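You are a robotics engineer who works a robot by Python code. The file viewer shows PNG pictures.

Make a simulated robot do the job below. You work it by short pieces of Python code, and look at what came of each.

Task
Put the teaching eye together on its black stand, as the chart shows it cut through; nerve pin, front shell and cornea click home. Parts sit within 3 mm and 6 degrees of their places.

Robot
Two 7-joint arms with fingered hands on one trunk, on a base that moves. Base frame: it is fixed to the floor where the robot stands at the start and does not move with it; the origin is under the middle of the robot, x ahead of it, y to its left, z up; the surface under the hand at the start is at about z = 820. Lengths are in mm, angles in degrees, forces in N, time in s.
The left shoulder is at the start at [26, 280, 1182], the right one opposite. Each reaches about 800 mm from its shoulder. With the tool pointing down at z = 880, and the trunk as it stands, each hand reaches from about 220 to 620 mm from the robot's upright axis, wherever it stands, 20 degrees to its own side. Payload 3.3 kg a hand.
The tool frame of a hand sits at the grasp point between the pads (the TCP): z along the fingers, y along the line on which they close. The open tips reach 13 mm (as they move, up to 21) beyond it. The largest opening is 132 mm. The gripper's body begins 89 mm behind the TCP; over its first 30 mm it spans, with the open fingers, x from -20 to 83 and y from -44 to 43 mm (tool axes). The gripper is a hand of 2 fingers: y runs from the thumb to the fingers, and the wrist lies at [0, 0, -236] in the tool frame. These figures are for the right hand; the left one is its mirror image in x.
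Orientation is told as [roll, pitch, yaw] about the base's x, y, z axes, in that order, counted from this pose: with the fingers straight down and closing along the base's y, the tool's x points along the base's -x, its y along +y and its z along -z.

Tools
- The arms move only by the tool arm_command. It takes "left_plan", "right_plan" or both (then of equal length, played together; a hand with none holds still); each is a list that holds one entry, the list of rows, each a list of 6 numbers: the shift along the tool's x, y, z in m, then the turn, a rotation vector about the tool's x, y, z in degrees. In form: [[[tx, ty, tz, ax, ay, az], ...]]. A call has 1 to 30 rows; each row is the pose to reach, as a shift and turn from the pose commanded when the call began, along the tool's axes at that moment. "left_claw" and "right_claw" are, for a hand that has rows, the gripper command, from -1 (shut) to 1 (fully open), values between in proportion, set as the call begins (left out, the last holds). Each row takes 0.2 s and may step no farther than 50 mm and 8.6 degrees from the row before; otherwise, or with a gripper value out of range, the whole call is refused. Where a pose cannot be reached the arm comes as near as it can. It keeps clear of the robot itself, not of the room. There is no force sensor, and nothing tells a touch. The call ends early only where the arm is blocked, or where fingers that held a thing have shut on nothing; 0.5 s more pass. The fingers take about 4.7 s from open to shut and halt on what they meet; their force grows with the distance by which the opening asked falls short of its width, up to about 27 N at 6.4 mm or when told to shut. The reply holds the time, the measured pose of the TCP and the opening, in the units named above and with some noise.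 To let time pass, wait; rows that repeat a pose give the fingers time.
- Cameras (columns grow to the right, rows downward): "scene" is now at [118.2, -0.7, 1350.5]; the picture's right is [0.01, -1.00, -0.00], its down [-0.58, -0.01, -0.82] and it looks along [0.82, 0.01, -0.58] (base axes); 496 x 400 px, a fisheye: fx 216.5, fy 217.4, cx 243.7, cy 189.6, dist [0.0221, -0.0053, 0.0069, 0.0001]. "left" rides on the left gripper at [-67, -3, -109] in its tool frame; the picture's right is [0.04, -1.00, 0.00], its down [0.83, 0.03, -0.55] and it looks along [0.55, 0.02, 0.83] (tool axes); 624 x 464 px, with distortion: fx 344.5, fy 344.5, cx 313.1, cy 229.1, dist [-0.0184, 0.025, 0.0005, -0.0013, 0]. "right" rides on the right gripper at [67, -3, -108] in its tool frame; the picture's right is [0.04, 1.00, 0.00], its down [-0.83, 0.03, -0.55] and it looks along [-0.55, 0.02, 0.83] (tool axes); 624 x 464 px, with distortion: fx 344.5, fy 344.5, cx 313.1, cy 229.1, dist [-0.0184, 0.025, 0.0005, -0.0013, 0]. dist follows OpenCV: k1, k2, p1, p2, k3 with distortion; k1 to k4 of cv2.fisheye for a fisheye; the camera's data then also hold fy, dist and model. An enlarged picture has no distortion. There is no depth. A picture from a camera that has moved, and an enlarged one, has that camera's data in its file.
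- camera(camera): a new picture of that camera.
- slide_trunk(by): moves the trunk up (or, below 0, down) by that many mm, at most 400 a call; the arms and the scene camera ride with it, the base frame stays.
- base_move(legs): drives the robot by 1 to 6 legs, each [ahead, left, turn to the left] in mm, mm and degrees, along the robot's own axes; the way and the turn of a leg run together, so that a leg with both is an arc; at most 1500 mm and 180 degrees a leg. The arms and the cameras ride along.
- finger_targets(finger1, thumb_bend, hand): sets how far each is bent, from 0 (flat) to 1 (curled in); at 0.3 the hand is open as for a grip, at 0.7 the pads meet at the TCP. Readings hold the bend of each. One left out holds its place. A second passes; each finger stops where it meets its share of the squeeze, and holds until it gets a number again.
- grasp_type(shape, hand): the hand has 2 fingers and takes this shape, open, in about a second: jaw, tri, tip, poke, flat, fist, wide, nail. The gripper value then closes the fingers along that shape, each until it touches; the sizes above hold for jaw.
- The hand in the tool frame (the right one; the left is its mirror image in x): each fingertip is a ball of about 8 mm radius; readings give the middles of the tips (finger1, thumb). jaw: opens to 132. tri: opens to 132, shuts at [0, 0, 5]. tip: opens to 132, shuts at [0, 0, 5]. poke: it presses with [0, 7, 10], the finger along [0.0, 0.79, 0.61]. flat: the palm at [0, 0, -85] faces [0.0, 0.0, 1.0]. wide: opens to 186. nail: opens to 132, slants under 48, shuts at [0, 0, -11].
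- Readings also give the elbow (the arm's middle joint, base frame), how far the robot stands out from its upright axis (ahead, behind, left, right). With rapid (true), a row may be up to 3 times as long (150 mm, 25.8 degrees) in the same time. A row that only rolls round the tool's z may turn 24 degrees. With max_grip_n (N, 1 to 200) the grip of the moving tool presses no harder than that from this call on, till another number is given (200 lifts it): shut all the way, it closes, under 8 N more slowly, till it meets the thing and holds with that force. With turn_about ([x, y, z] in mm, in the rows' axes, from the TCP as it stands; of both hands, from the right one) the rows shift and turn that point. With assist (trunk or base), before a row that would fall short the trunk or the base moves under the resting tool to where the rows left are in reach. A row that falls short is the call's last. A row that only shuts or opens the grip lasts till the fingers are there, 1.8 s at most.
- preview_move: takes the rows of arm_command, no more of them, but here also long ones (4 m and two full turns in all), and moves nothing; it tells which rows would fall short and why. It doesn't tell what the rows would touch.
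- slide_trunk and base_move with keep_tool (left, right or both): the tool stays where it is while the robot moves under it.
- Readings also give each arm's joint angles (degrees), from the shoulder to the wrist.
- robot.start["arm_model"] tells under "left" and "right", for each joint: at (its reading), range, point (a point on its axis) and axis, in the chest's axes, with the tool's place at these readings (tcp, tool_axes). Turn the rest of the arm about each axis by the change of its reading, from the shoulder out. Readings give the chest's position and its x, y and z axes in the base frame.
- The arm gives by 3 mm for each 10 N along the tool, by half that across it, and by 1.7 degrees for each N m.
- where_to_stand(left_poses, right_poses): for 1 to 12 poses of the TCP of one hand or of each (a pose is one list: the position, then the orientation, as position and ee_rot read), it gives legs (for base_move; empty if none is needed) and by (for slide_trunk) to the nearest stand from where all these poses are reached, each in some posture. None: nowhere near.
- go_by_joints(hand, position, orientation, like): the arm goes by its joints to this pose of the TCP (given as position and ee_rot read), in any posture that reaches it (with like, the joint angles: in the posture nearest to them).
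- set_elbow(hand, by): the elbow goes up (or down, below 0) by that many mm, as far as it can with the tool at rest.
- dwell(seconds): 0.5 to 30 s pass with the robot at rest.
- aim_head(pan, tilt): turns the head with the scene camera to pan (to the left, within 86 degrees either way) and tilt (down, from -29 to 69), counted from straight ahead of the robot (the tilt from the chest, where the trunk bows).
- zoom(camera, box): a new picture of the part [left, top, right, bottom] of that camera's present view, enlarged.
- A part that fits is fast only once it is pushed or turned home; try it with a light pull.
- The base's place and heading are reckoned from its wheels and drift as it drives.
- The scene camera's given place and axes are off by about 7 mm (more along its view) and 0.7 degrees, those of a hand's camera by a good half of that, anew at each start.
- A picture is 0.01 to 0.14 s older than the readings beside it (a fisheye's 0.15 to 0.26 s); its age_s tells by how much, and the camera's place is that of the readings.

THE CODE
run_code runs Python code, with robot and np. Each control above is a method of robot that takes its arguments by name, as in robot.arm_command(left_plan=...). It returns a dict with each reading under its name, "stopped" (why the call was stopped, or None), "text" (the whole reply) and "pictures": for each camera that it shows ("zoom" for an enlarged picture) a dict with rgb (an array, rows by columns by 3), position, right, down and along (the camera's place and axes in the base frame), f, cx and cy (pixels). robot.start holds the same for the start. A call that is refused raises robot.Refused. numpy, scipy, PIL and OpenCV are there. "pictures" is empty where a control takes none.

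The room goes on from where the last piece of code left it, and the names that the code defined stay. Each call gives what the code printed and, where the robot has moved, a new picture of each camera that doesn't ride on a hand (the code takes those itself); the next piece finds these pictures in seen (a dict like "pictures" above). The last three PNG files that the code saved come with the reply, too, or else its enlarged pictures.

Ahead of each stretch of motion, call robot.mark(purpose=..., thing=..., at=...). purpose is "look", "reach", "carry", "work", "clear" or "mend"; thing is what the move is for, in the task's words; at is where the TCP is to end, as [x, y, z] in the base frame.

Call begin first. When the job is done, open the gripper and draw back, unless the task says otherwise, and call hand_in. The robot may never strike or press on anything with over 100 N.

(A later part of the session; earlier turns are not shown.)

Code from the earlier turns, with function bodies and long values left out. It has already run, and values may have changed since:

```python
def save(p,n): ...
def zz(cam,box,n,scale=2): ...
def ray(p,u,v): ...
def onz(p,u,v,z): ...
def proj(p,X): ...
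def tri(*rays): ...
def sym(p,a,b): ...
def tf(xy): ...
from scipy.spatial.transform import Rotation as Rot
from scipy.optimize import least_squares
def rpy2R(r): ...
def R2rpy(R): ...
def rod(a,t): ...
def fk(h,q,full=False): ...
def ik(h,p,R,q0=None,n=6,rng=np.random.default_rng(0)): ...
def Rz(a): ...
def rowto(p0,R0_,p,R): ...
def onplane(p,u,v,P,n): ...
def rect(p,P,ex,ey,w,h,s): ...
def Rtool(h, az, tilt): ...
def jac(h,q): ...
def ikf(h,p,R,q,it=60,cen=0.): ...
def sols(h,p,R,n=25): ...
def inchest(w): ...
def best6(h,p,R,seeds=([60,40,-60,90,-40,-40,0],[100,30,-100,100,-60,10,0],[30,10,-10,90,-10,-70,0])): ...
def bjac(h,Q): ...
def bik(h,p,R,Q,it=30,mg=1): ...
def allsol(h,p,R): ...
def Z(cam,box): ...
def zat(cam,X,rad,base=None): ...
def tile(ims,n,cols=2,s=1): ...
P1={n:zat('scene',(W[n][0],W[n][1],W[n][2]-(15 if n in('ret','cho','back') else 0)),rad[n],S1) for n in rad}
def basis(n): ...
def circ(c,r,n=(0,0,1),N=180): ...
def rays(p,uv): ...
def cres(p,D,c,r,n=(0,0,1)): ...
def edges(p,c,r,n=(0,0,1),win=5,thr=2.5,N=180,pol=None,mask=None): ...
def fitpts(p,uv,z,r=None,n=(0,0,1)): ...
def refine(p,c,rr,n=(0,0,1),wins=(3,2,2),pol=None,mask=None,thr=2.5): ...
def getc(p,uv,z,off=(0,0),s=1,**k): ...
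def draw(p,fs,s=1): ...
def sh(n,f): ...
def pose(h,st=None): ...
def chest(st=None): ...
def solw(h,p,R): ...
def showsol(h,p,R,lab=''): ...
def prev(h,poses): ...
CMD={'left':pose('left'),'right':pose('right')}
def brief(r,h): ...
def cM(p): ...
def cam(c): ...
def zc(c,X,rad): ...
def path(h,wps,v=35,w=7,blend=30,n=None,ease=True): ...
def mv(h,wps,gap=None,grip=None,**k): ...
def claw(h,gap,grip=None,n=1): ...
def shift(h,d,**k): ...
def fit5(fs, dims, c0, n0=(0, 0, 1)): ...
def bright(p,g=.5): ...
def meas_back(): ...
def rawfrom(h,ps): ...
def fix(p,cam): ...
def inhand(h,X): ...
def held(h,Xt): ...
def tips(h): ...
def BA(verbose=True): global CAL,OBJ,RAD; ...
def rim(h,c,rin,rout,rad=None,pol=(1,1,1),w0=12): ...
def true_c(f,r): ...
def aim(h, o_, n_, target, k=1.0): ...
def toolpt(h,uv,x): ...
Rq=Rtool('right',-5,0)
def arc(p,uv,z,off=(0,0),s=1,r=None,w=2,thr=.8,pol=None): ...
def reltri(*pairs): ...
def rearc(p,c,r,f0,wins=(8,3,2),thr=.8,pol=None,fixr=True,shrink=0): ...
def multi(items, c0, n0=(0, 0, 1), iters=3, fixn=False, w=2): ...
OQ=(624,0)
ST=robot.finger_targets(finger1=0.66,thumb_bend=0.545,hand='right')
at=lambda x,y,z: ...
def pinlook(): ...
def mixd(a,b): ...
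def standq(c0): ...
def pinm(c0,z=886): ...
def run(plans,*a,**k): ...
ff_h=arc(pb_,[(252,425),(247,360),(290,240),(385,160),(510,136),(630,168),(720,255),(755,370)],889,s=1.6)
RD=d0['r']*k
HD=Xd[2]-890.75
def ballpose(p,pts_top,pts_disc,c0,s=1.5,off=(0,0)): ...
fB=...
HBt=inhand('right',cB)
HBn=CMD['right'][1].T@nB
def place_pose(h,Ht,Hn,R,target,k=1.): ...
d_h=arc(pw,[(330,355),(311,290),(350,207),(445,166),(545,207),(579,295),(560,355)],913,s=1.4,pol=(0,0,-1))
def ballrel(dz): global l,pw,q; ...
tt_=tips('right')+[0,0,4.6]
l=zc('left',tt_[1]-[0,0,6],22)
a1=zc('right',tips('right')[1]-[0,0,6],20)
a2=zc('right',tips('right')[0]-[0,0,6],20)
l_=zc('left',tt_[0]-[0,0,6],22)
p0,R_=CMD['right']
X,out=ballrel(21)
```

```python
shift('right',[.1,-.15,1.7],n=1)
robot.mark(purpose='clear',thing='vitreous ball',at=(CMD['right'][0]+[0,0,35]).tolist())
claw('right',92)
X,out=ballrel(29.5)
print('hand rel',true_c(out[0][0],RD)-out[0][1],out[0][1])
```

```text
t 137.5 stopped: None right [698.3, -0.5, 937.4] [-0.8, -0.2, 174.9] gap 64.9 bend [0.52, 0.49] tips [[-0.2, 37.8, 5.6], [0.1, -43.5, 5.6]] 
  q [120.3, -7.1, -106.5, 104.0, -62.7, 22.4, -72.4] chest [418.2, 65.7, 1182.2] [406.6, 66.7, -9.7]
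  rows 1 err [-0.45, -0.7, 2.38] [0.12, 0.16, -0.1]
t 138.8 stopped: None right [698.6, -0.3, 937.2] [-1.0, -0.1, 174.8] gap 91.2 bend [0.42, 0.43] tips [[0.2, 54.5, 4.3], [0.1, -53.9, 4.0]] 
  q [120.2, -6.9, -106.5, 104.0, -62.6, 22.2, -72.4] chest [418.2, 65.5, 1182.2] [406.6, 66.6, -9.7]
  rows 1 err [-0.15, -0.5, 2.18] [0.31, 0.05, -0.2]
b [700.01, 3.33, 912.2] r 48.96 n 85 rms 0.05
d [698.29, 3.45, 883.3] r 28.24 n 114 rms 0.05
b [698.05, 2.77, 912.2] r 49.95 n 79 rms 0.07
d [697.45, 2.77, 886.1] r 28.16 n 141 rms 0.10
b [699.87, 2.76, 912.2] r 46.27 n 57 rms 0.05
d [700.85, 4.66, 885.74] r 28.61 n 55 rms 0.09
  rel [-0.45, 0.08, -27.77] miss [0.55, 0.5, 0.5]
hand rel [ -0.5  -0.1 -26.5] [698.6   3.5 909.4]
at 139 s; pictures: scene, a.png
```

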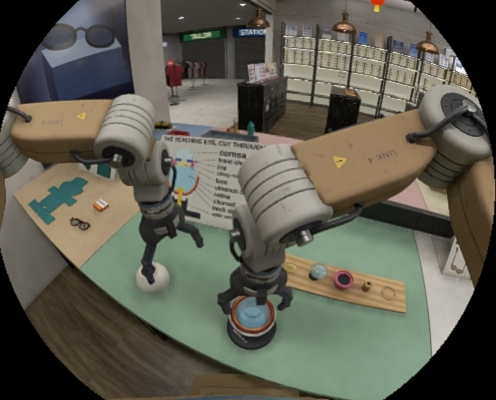

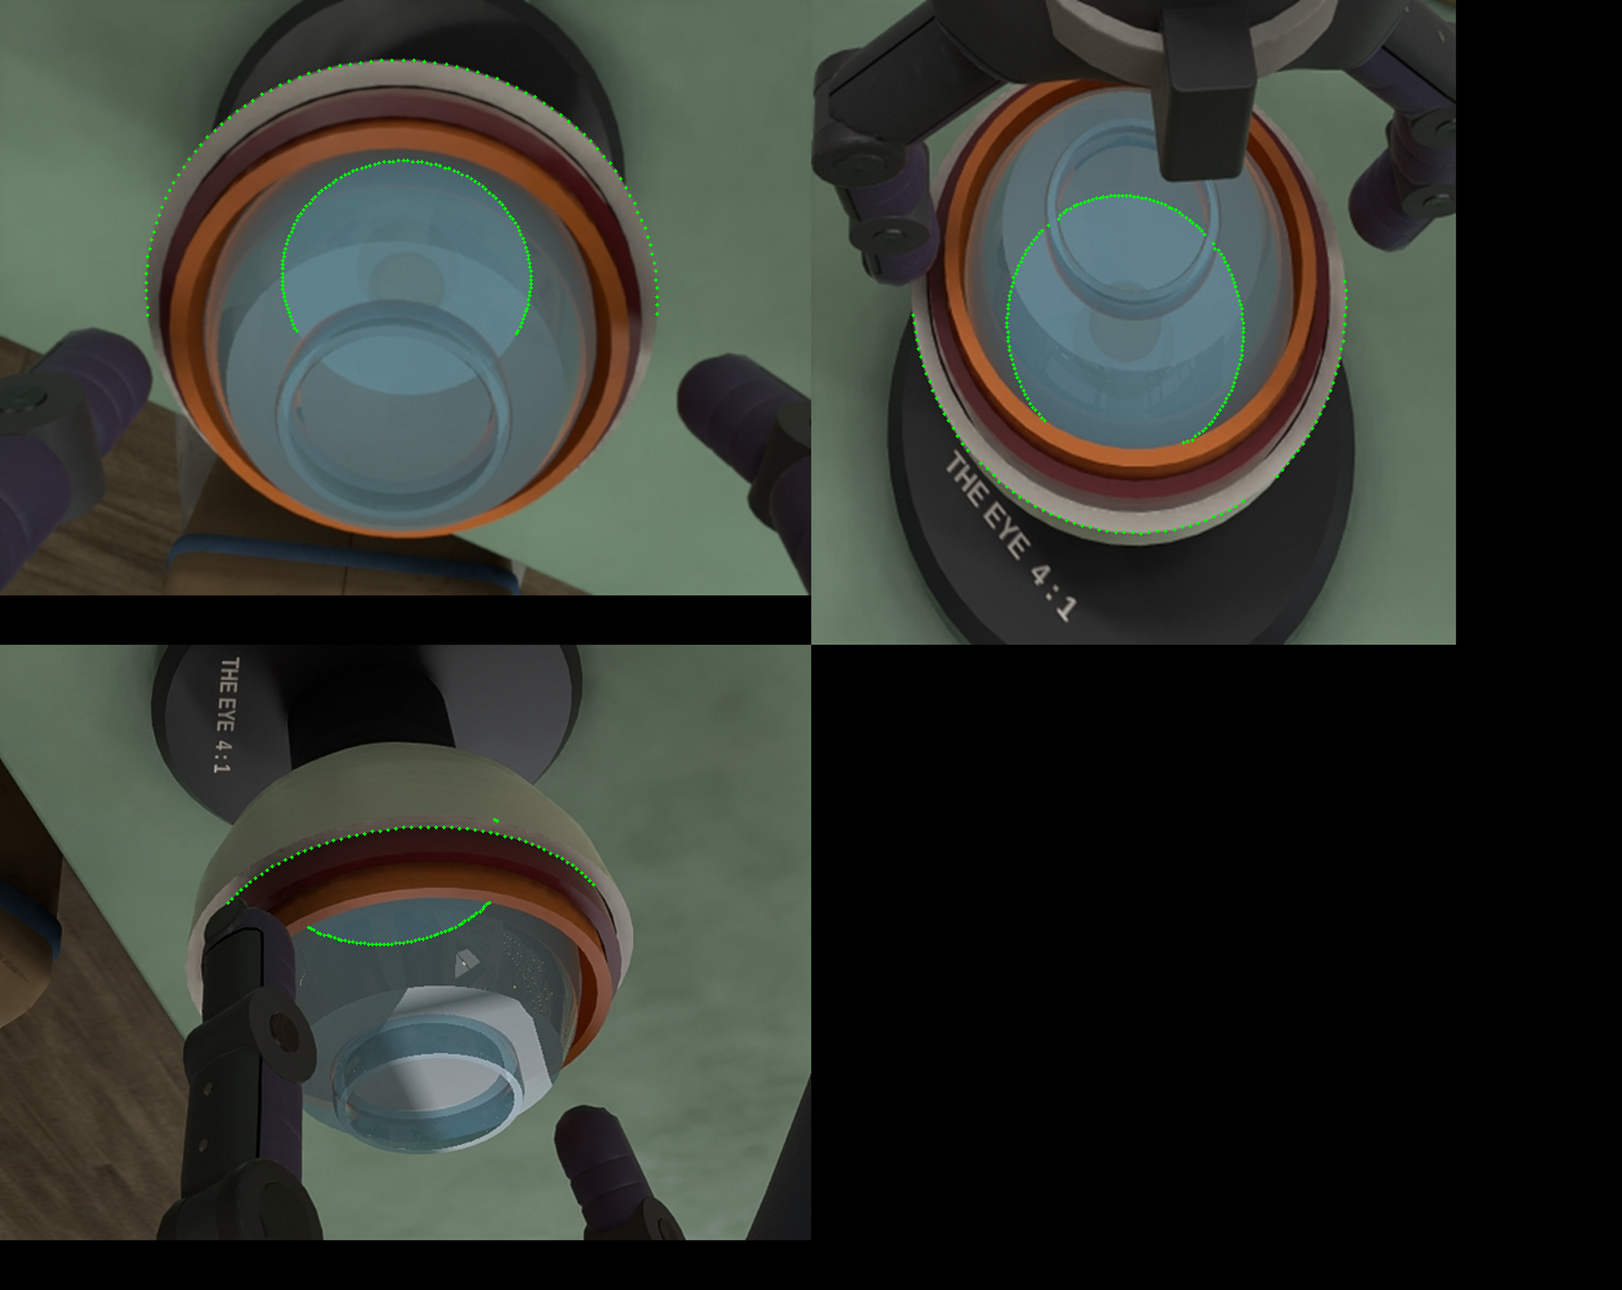

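```python
p_,R_=CMD['right']; CMD['right']=(p_+[.1,-1.0,2.3],Rot.from_rotvec([.3,0,-.12],degrees=True).as_matrix()@R_)
pw=zc('right',[698.3,2.5,915],58)
fT=rearc(pw,[698.1,2.6,936.7],28.9,fB[0],wins=(8,3,2),fixr=False,pol=(-1,-1,-1)); fD=rearc(pw,[698.1,2.6,885.7],RD,fB[1],wins=(8,3,2),fixr=False,pol=(0,0,-1))
cB,nB=fit5([fT,fD],[(28.9,0),(RD,HD)],[698,2.5,936.7])
pl1=fix(dict(P1['lens']),'scene'); pc1=fix(dict(P1['cor']),'scene')
print(onz(pl1,848-624,228,843),onz(pc1,223,227,850),OBJ['cil'],OBJ['iris'])
tile([draw(pw,[fT,fD]),cam('left')],'a.png',s=1.3)
Rn=Rtool('right',5,0); p0=CMD['right'][0]
for nm,c in (('lens',[842,-138]),('iris',[888.4,-81.7]),('cor',[812,-215])):
    print(nm,prev('right',path('right',[(p0+[0,0,35],Rq),(np.r_[c,900],Rn),(np.r_[c,845],Rn),(np.r_[c,975],Rn)])))
```

```text
Traceback (most recent call last):
  File "code110", line 3, in <module>
    fT=rearc(pw,[698.1,2.6,936.7],28.9,fB[0],wins=(8,3,2),fixr=False,pol=(-1,-1,-1)); fD=rearc(pw,[698.1,2.6,885.7],RD,fB[1],wins=(8,3,2),fixr=False,pol=(0,0,-1))
  File "code59", line 5, in rearc
    cu0=proj(f0['p'],f0['c'])[0]; a=np.sort(np.arctan2(*(f0['E']-cu0).T[::-1])); gaps=np.diff(np.r_[a,a[0]+2*np.pi]); k=gaps.argmax(); lo=a[(k+1)%len(a)]+shrink; span=2*np.pi-gaps[k]-2*shrink
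                     ~~^^^^^
KeyError: 'c'
at 139 s; pictures: 664_zoom.png
```

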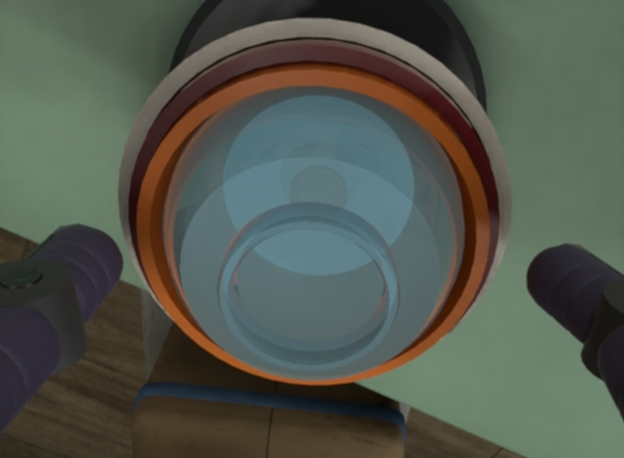

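```python
fT=rearc(pw,[698.1,2.6,936.7],28.9,ff_h,wins=(8,3,2),fixr=False,pol=(-1,-1,-1)); fD=rearc(pw,[698.1,2.6,885.7],RD,d_h,wins=(8,3,2),fixr=False,pol=(0,0,-1))
cB,nB=fit5([fT,fD],[(28.9,0),(RD,HD)],[698,2.5,936.7])
pl1=fix(dict(P1['lens']),'scene'); pc1=fix(dict(P1['cor']),'scene')
print(onz(pl1,848-624,228,843),onz(pc1,223,227,850),OBJ['cil'],OBJ['iris'])
tile([draw(pw,[fT,fD]),cam('left')],'a.png',s=1.3)
Rn=Rtool('right',5,0); p0=CMD['right'][0]
for nm,c in (('lens',[842,-138]),('iris',[888.4,-81.7]),('cor',[812,-215])):
    print(nm,prev('right',path('right',[(p0+[0,0,35],Rq),(np.r_[c,900],Rn),(np.r_[c,845],Rn),(np.r_[c,975],Rn)])))
```

```text
origin [698.16, 2.57, 936.18] lean x,y deg [-0.09, -0.21] rms 0.055
[ 841.9 -136.7  843. ] [ 807.9 -212.4  850. ] [ 762.7 -272.1  837.9] [888.  -81.2 838.4]
lens every row is in reach
iris right hand would fall short: row 8, 9, 10, 11, 12, 13 (row 8: the arm would meet the robot's body; short by 25.0 mm and 1.0 degrees; the last pose is in reach with the trunk moved by -50.0 mm; with assist the robot looks for a place from which the rows are in reach)
cor every row is in reach
at 139 s; pictures: scene, a.png
```

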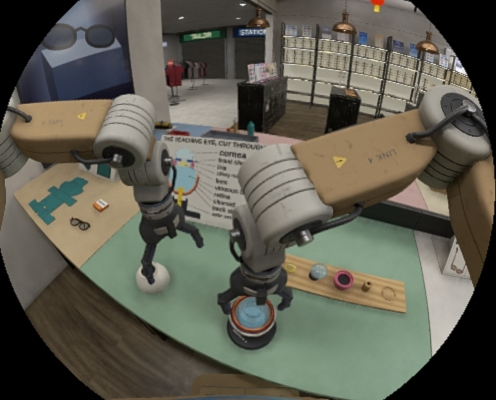

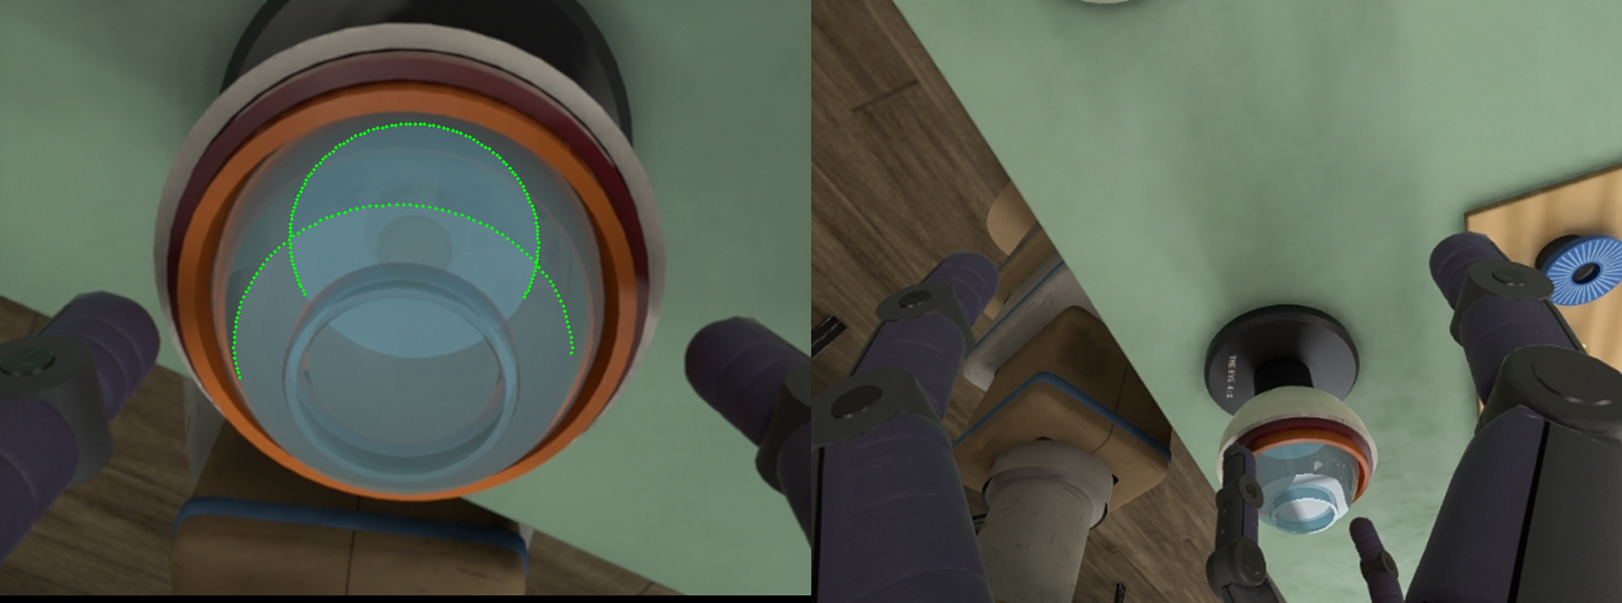

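```python
LC=np.array([842,-137,837.])
robot.mark(purpose='reach',thing='lens',at=(LC+[0,0,11]).tolist())
mv('right',[(p0+[0,0,42],Rq),(p0+[45,-45,42],Rq),(LC+[0,0,68],Rn),(LC+[0,0,36],Rn)],gap=43,v=34,blend=[12,30,16])
pb_=zc('right',LC+[0,0,3],28); qb=zc('scene',LC+[0,0,3],35)
tile([pb_,qb],'a.png',s=1.6)
```

```text
t 141.3 stopped: None right [842.3, -135.9, 871.8] [0.0, 0.1, -175.2] gap 42.5 bend [0.57, 0.57] tips [[-0.3, 28.6, 4.8], [0.1, -30.2, 4.9]] 
  q [109.4, -0.6, -129.0, 71.6, -57.2, 28.3, -120.5] chest [418.7, 65.0, 1182.6] [406.6, 66.6, -9.7]
  rows 10 err [0.3, 1.1, -1.2] [0.01, -0.1, -0.2]
at 141 s; pictures: scene, a.png
```

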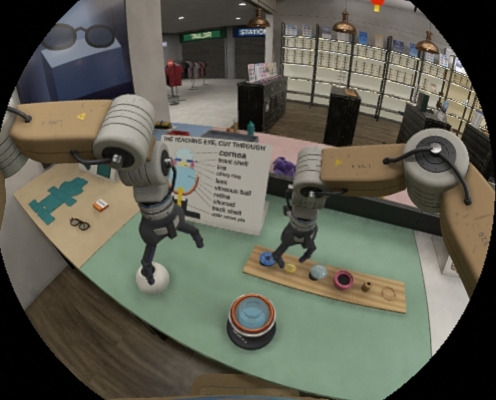

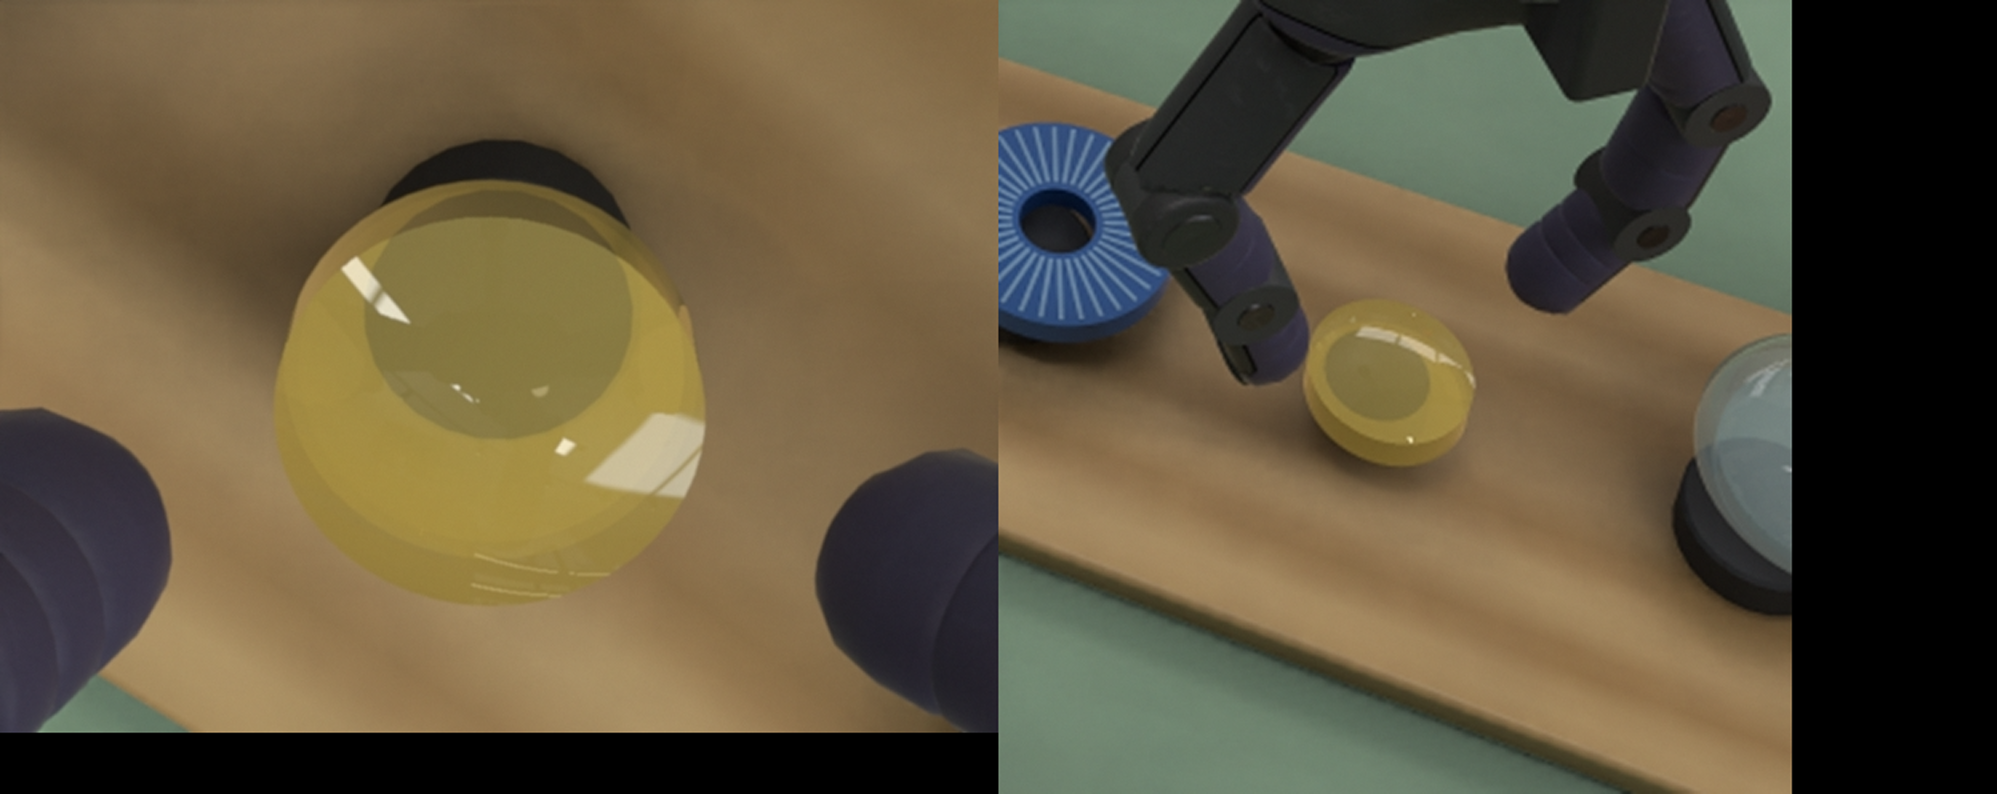

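```python
import inspect
pb_=zc('right',[842,-137,842],28); qb=zc('scene',[842,-137,842],40); pf=cam('right')
tile([pb_,qb],'a.png',s=1.6); tile([pf],'b.png',s=1.6)
```

```text
at 141 s; pictures: a.png, b.png
```

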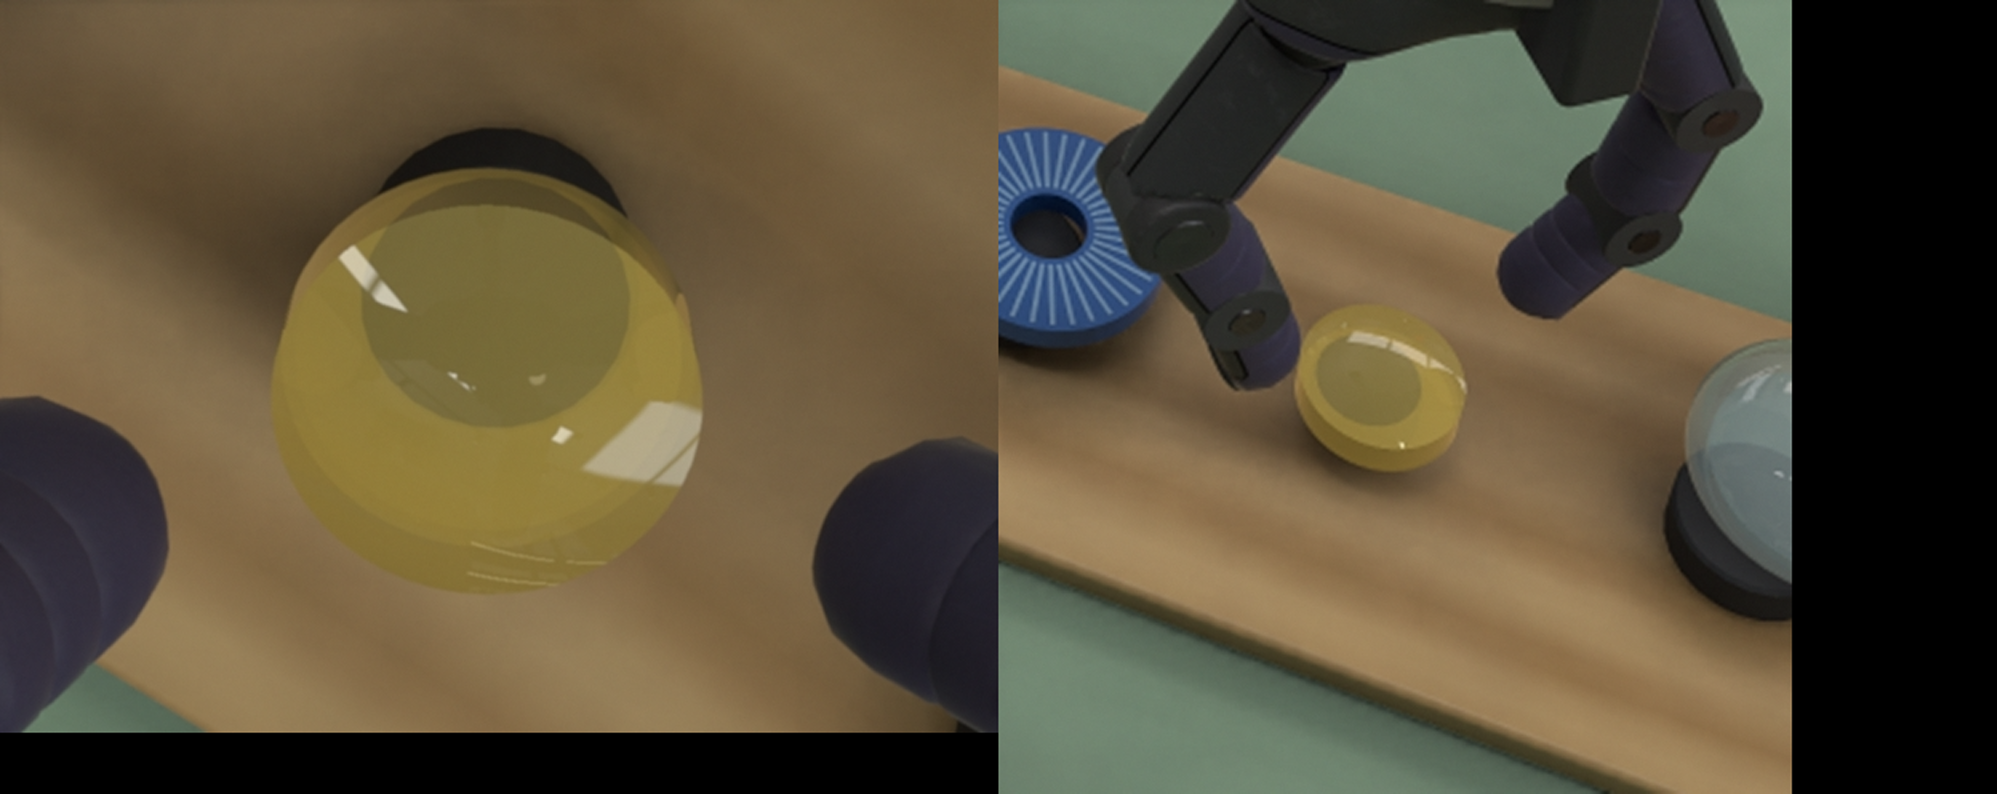

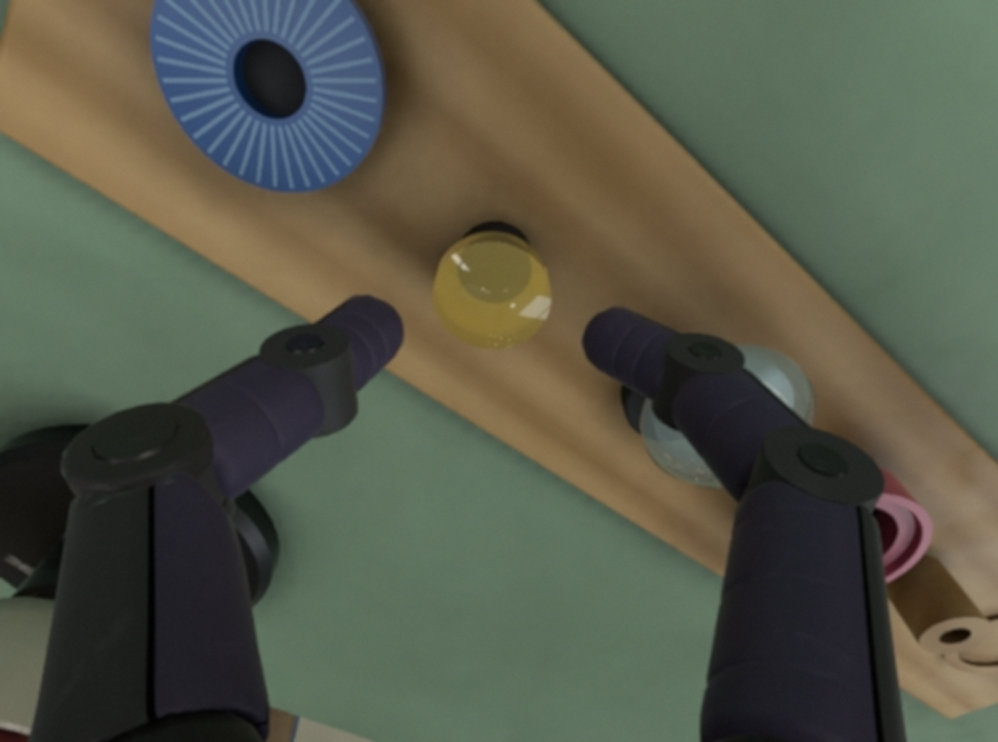

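```python
lb=arc(pb_,[(293,292),(330,228),(380,193),(490,168),(600,200),(650,245),(680,295)],838,s=1.6); sh('bot h',lb); print(true_c(lb,16))
lt=arc(pb_,[(273,400),(300,500),(370,565),(490,595),(610,555),(680,480),(703,410)],846,s=1.6); sh('top h',lt); print(true_c(lt,16))
lt2=arc(pb_,[(310,280),(390,225),(490,205),(590,228),(670,295)],846,s=1.6); sh('top near h',lt2); print(true_c(lt2,16))
lb2=arc(pb_,[(300,430),(380,515),(490,545),(600,515),(680,430)],838,s=1.6); sh('bot far h',lb2); print(true_c(lb2,16))
lq=arc(qb,[(1305,428),(1340,458),(1390,471),(1440,455),(1462,422)],838,off=OQ,s=1.6); sh('bot q',lq); print(true_c(lq,16))
for nm,fs in (('bot',[lb,lb2]),('top',[lt,lt2])):
    p=pb_; D=rays(p,np.vstack([f['E'] for f in fs]))
    s_=least_squares(lambda x:cres(p,D,x,16.),[842,-137,840],loss='soft_l1',f_scale=.1); print(nm,s_.x.round(2),np.sqrt((s_.fun**2).mean()))
tile([draw(pb_,[lb,lt,lt2,lb2]),draw(qb,[lq])],'a.png',s=1.6)
```

```text
bot h [840.78, -136.1, 838.0] r 16.21 n 65 rms 0.03
[ 841.7 -136.   839.9]
top h [841.06, -136.11, 846.0] r 16.20 n 91 rms 0.04
[ 841.9 -136.   847.7]
top near h [840.93, -136.12, 846.0] r 16.21 n 52 rms 0.03
[ 841.8 -136.   847.7]
bot far h [840.82, -136.13, 838.0] r 16.29 n 63 rms 0.06
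[ 842.  -136.   840.6]
bot q [842.77, -136.37, 838.0] r 16.09 n 68 rms 0.06
[ 841.  -135.3  840.9]
bot [ 841.7 -136.   840.1] 0.04737111936633346
top [ 841.6 -136.1  847.3] 0.04164486342012192
at 141 s; pictures: a.png
```

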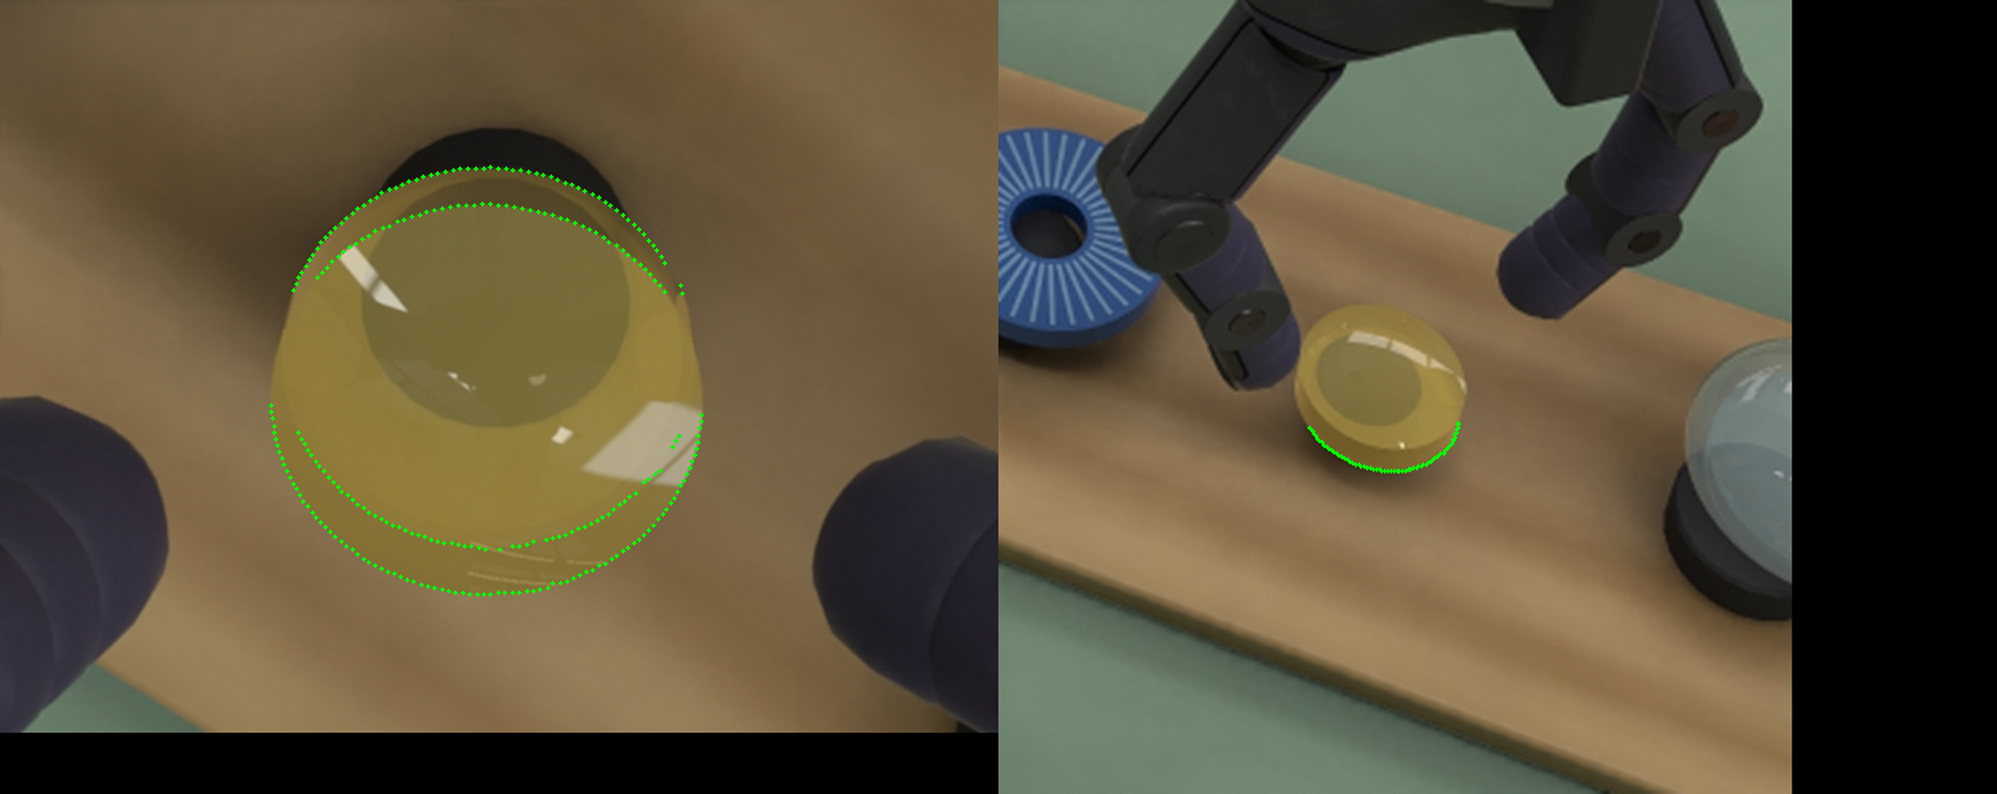

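```python
robot.mark(purpose='reach',thing='lens',at=[841.7,-136.4,850.8])
mv('right',[([841.7,-136.4,850.8],Rn)],gap=39,v=12)
print(ST['right_position'],ST['right_fingertips'])
p1=zc('right',[841.7,-136,844],30); q1=zc('scene',[841.7,-136,844],40); l1=zc('left',[698.2,2.5,940],32)
f1=rearc(p1,[841.7,-136,839.8],16,lb); f2=rearc(p1,[841.7,-136,847.5],16,lt,shrink=.3); f3=rearc(p1,[841.7,-136,847.5],16,lt2)
D=rays(p1,np.vstack([f2['E'],f3['E']])); s_=least_squares(lambda x:cres(p1,D,x,16.),[842,-137,847],loss='soft_l1',f_scale=.1); print('top',s_.x.round(2).tolist(),np.sqrt((s_.fun**2).mean()),'in hand',inhand('right',s_.x))
tile([draw(p1,[f1,f2,f3]),q1],'a.png',s=1.6); tile([l1],'b.png',s=1.6)
```

```text
t 143.2 stopped: None right [842.7, -133.3, 850.4] [0.0, 0.2, -175.2] gap 39.4 bend [0.59, 0.58] tips [[-0.1, 26.5, 5.7], [-0.1, -27.7, 4.0]] 
  q [104.6, -0.4, -126.0, 69.2, -59.7, 24.2, -122.9] chest [418.2, 64.0, 1183.8] [406.6, 66.6, -9.7]
  rows 4 err [1.0, 3.1, -0.4] [0.02, -0.2, -0.2]
[842.7, -133.3, 850.4] [[-0.1, 26.5, 5.7], [-0.1, -27.7, 4.0]]
top [842.06, -137.57, 846.83] 0.0499216493464247 in hand [0.3 1.2 4. ]
at 143 s; pictures: scene, a.png, b.png
```

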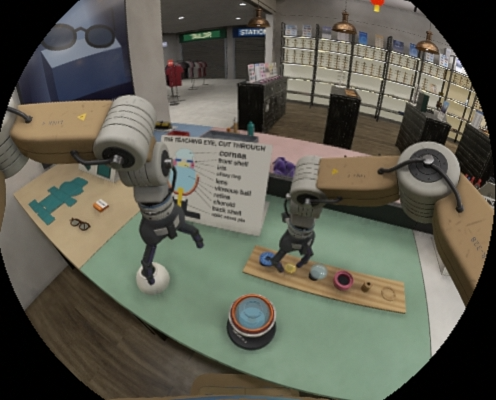

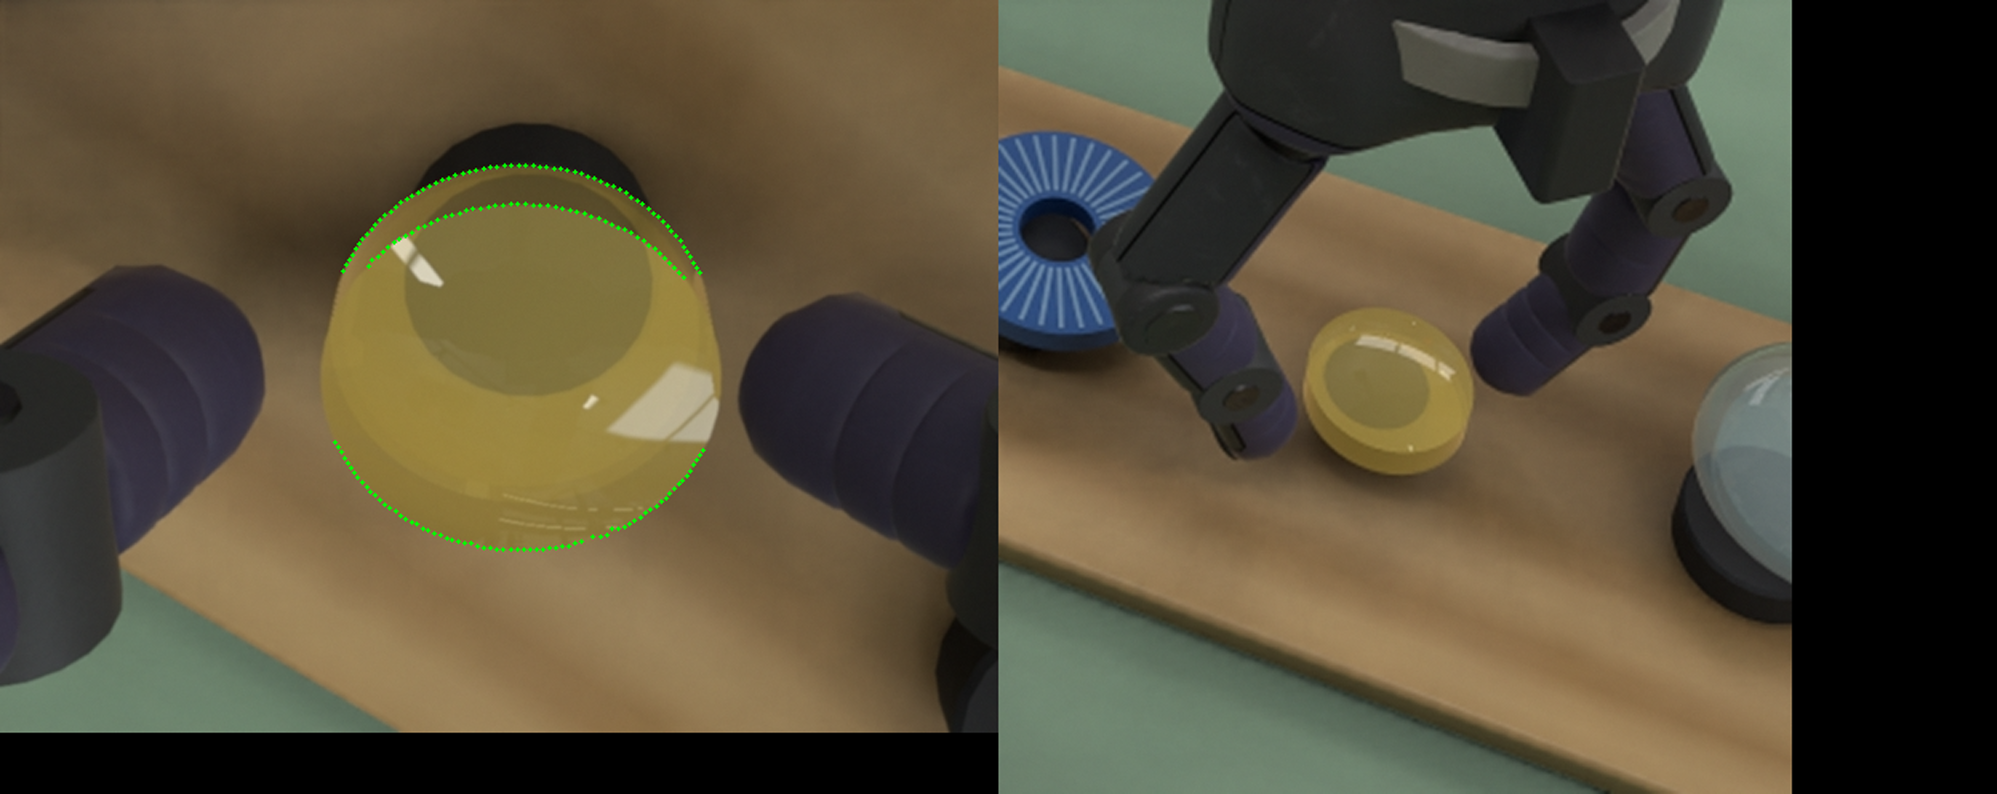

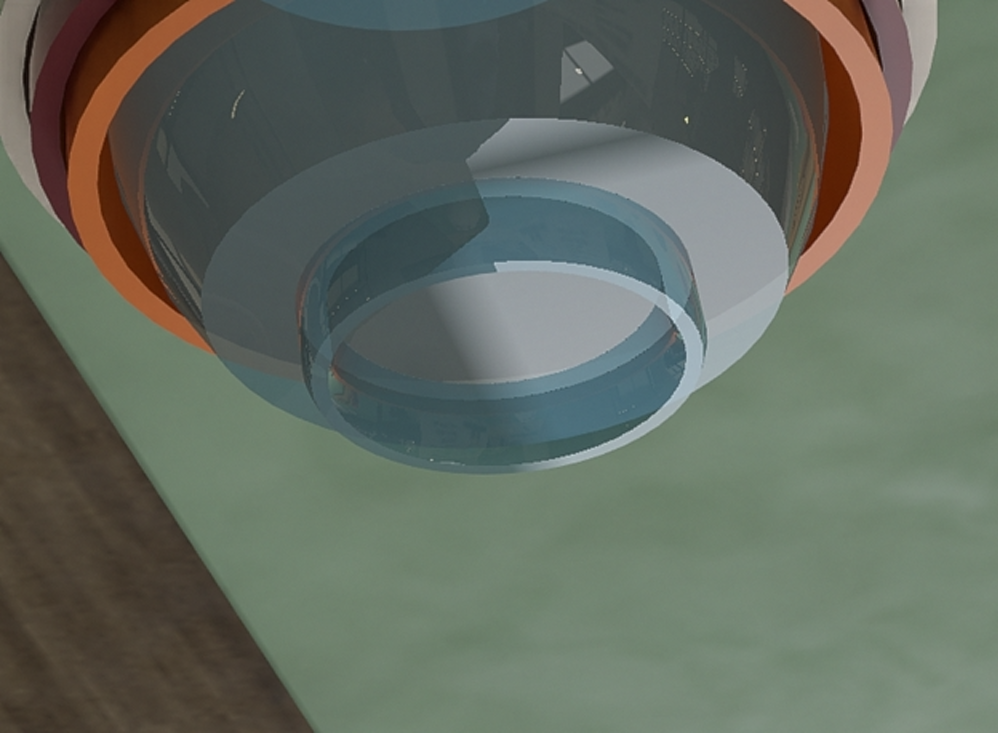

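```python
robot.mark(purpose='reach',thing='lens',at=[842,-137.7,850])
shift('right',[.3,-1.3,-.8],n=1)
claw('right',0,grip=4,n=2)
p1=zc('right',[841.7,-137,844],30); q1=zc('scene',[841.7,-136,844],40)
def lensfit(p,c0,show=True):
    c0=np.array(c0,float)  # bottom centre guess
    f1=rearc(p,c0,16,lb,shrink=.15); f2=rearc(p,f1['c']+[0,0,7.7],16,lt,shrink=.55,wins=(5,3,2)); f3=rearc(p,f1['c']+[0,0,7.7],16,lt2,wins=(4,3,2))
    o,n=fit5([f1,f2,f3],[(16,0),(16,7.7),(16,7.7)],c0); return o,n,[f1,f2,f3]
o,n,fs=lensfit(p1,[842,-137.3,839.3]); print(inhand('right',o))
tile([draw(p1,fs),q1],'a.png',s=1.6)
```

```text
t 143.7 stopped: None right [842.7, -137.0, 850.1] [0.0, 0.2, -175.2] gap 39.4 bend [0.59, 0.58] tips [[-0.1, 26.5, 5.7], [-0.1, -27.7, 4.0]] 
  q [104.6, -0.2, -126.1, 69.2, -59.7, 24.1, -123.1] chest [418.2, 64.0, 1183.8] [406.6, 66.6, -9.7]
  rows 1 err [0.7, 0.7, 0.1] [0.02, -0.2, -0.2]
t 144.9 stopped: None right [842.7, -136.9, 850.2] [0.0, 0.2, -175.2] gap 29.0 bend [0.62, 0.61] tips [[-0.1, 20.9, 5.5], [-0.7, -23.3, 3.7]] 
  q [104.6, -0.2, -126.1, 69.2, -59.7, 24.1, -123.1] chest [418.2, 64.0, 1183.8] [406.6, 66.6, -9.7]
  rows 2 err [0.7, 0.8, 0.2] [0.02, -0.2, -0.2]
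  origin [841.95, -136.95, 838.47] lean x,y deg [0.3, 0.28] rms 0.049
[ 0.  -0.8 11.5]
at 145 s; pictures: scene, a.png
```

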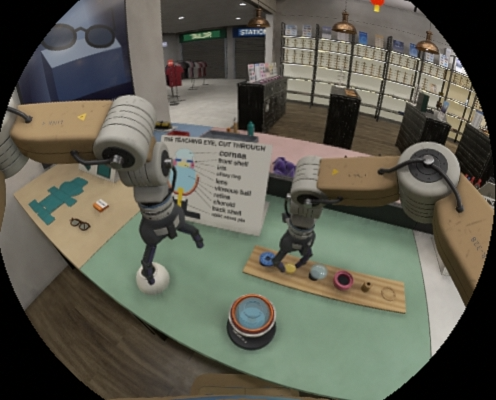

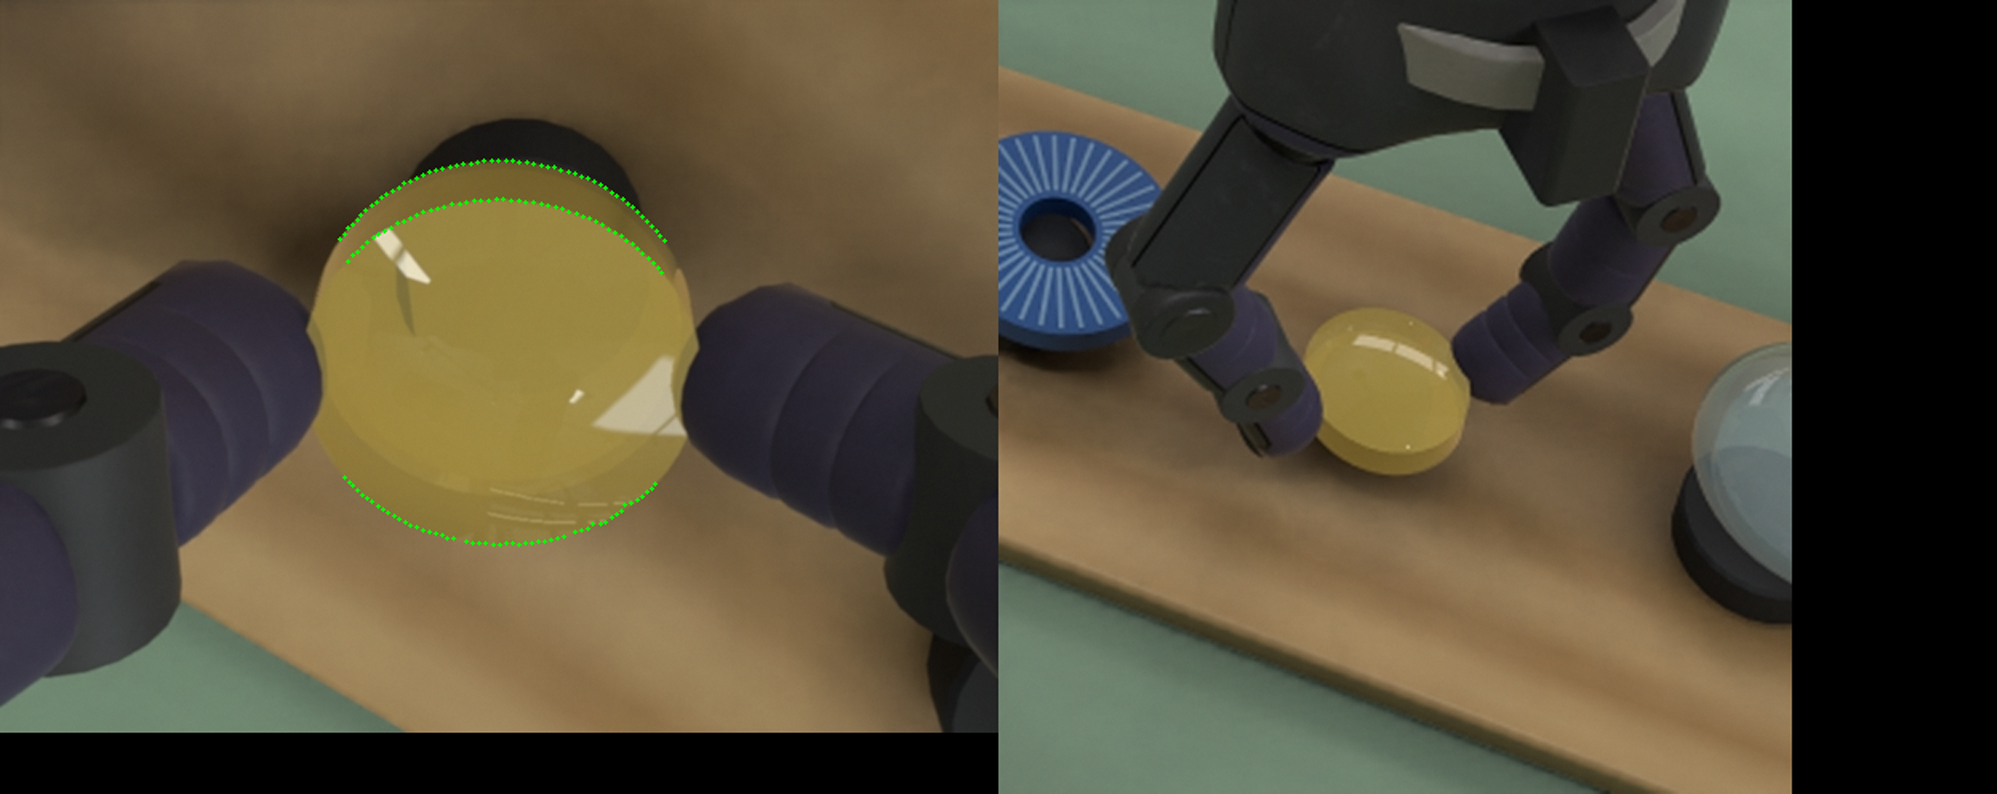

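```python
Ht=inhand('right',o); Hn=Rn.T@n
tp,Rp=place_pose('right',Ht,Hn,Rq,[698.2,2.5,956],k=0); print(tp)
robot.mark(purpose='carry',thing='lens',at=[float(tp[0]),float(tp[1]),956.])
shift('right',[0,0,10],n=2)
p1=zc('right',held('right',Ht)+[0,0,5],30); o,n,fs=lensfit(p1,held('right',Ht)); d=inhand('right',o)-Ht; print('slip',d,ST['right_finger_gap'])
if np.linalg.norm(d)<.8 and ST['right_finger_gap']>27:
    mv('right',[([842,-137.7,880],Rn),([765,-60,985],Rq),([tp[0],tp[1],985],Rq),(tp,Rq)],v=28,blend=25)
    p1=zc('right',[698.2,2.5,948],40); q1=zc('scene',[698.2,2.5,948],45); l1=zc('left',[698.2,2.5,948],32)
    tile([p1,q1,l1],'a.png',s=1.6)
else: tile([draw(p1,fs)],'a.png',s=1.6)
```

```text
[698.1   1.7 967.5]
t 145.7 stopped: None right [840.8, -135.4, 859.9] [0.1, 0.1, -175.1] gap 29.0 bend [0.62, 0.61] tips [[-0.1, 20.9, 5.5], [-0.7, -23.3, 3.7]] 
  q [106.0, 0.1, -125.5, 70.1, -60.4, 24.7, -122.8] chest [418.1, 64.0, 1183.8] [406.6, 66.6, -9.7]
  rows 2 err [-1.2, 2.3, -0.1] [-0.09, -0.11, -0.1]
  origin [841.97, -137.18, 848.51] lean x,y deg [0.32, 0.2] rms 0.044
slip [-0.   0.2 -0. ] 29.0
t 149.1 stopped: None right [699.1, 1.7, 967.3] [0.0, 0.0, 175.2] gap 29.0 bend [0.62, 0.61] tips [[-0.1, 20.9, 5.5], [-0.7, -23.3, 3.7]] 
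  q [121.5, -7.1, -100.9, 101.7, -69.3, 25.6, -74.5] chest [418.3, 66.6, 1183.5] [406.6, 66.6, -9.7]
  rows 12 err [0.99, -0.05, -0.23] [0.0, 0.0, 0.2]
at 149 s; pictures: scene, a.png
```

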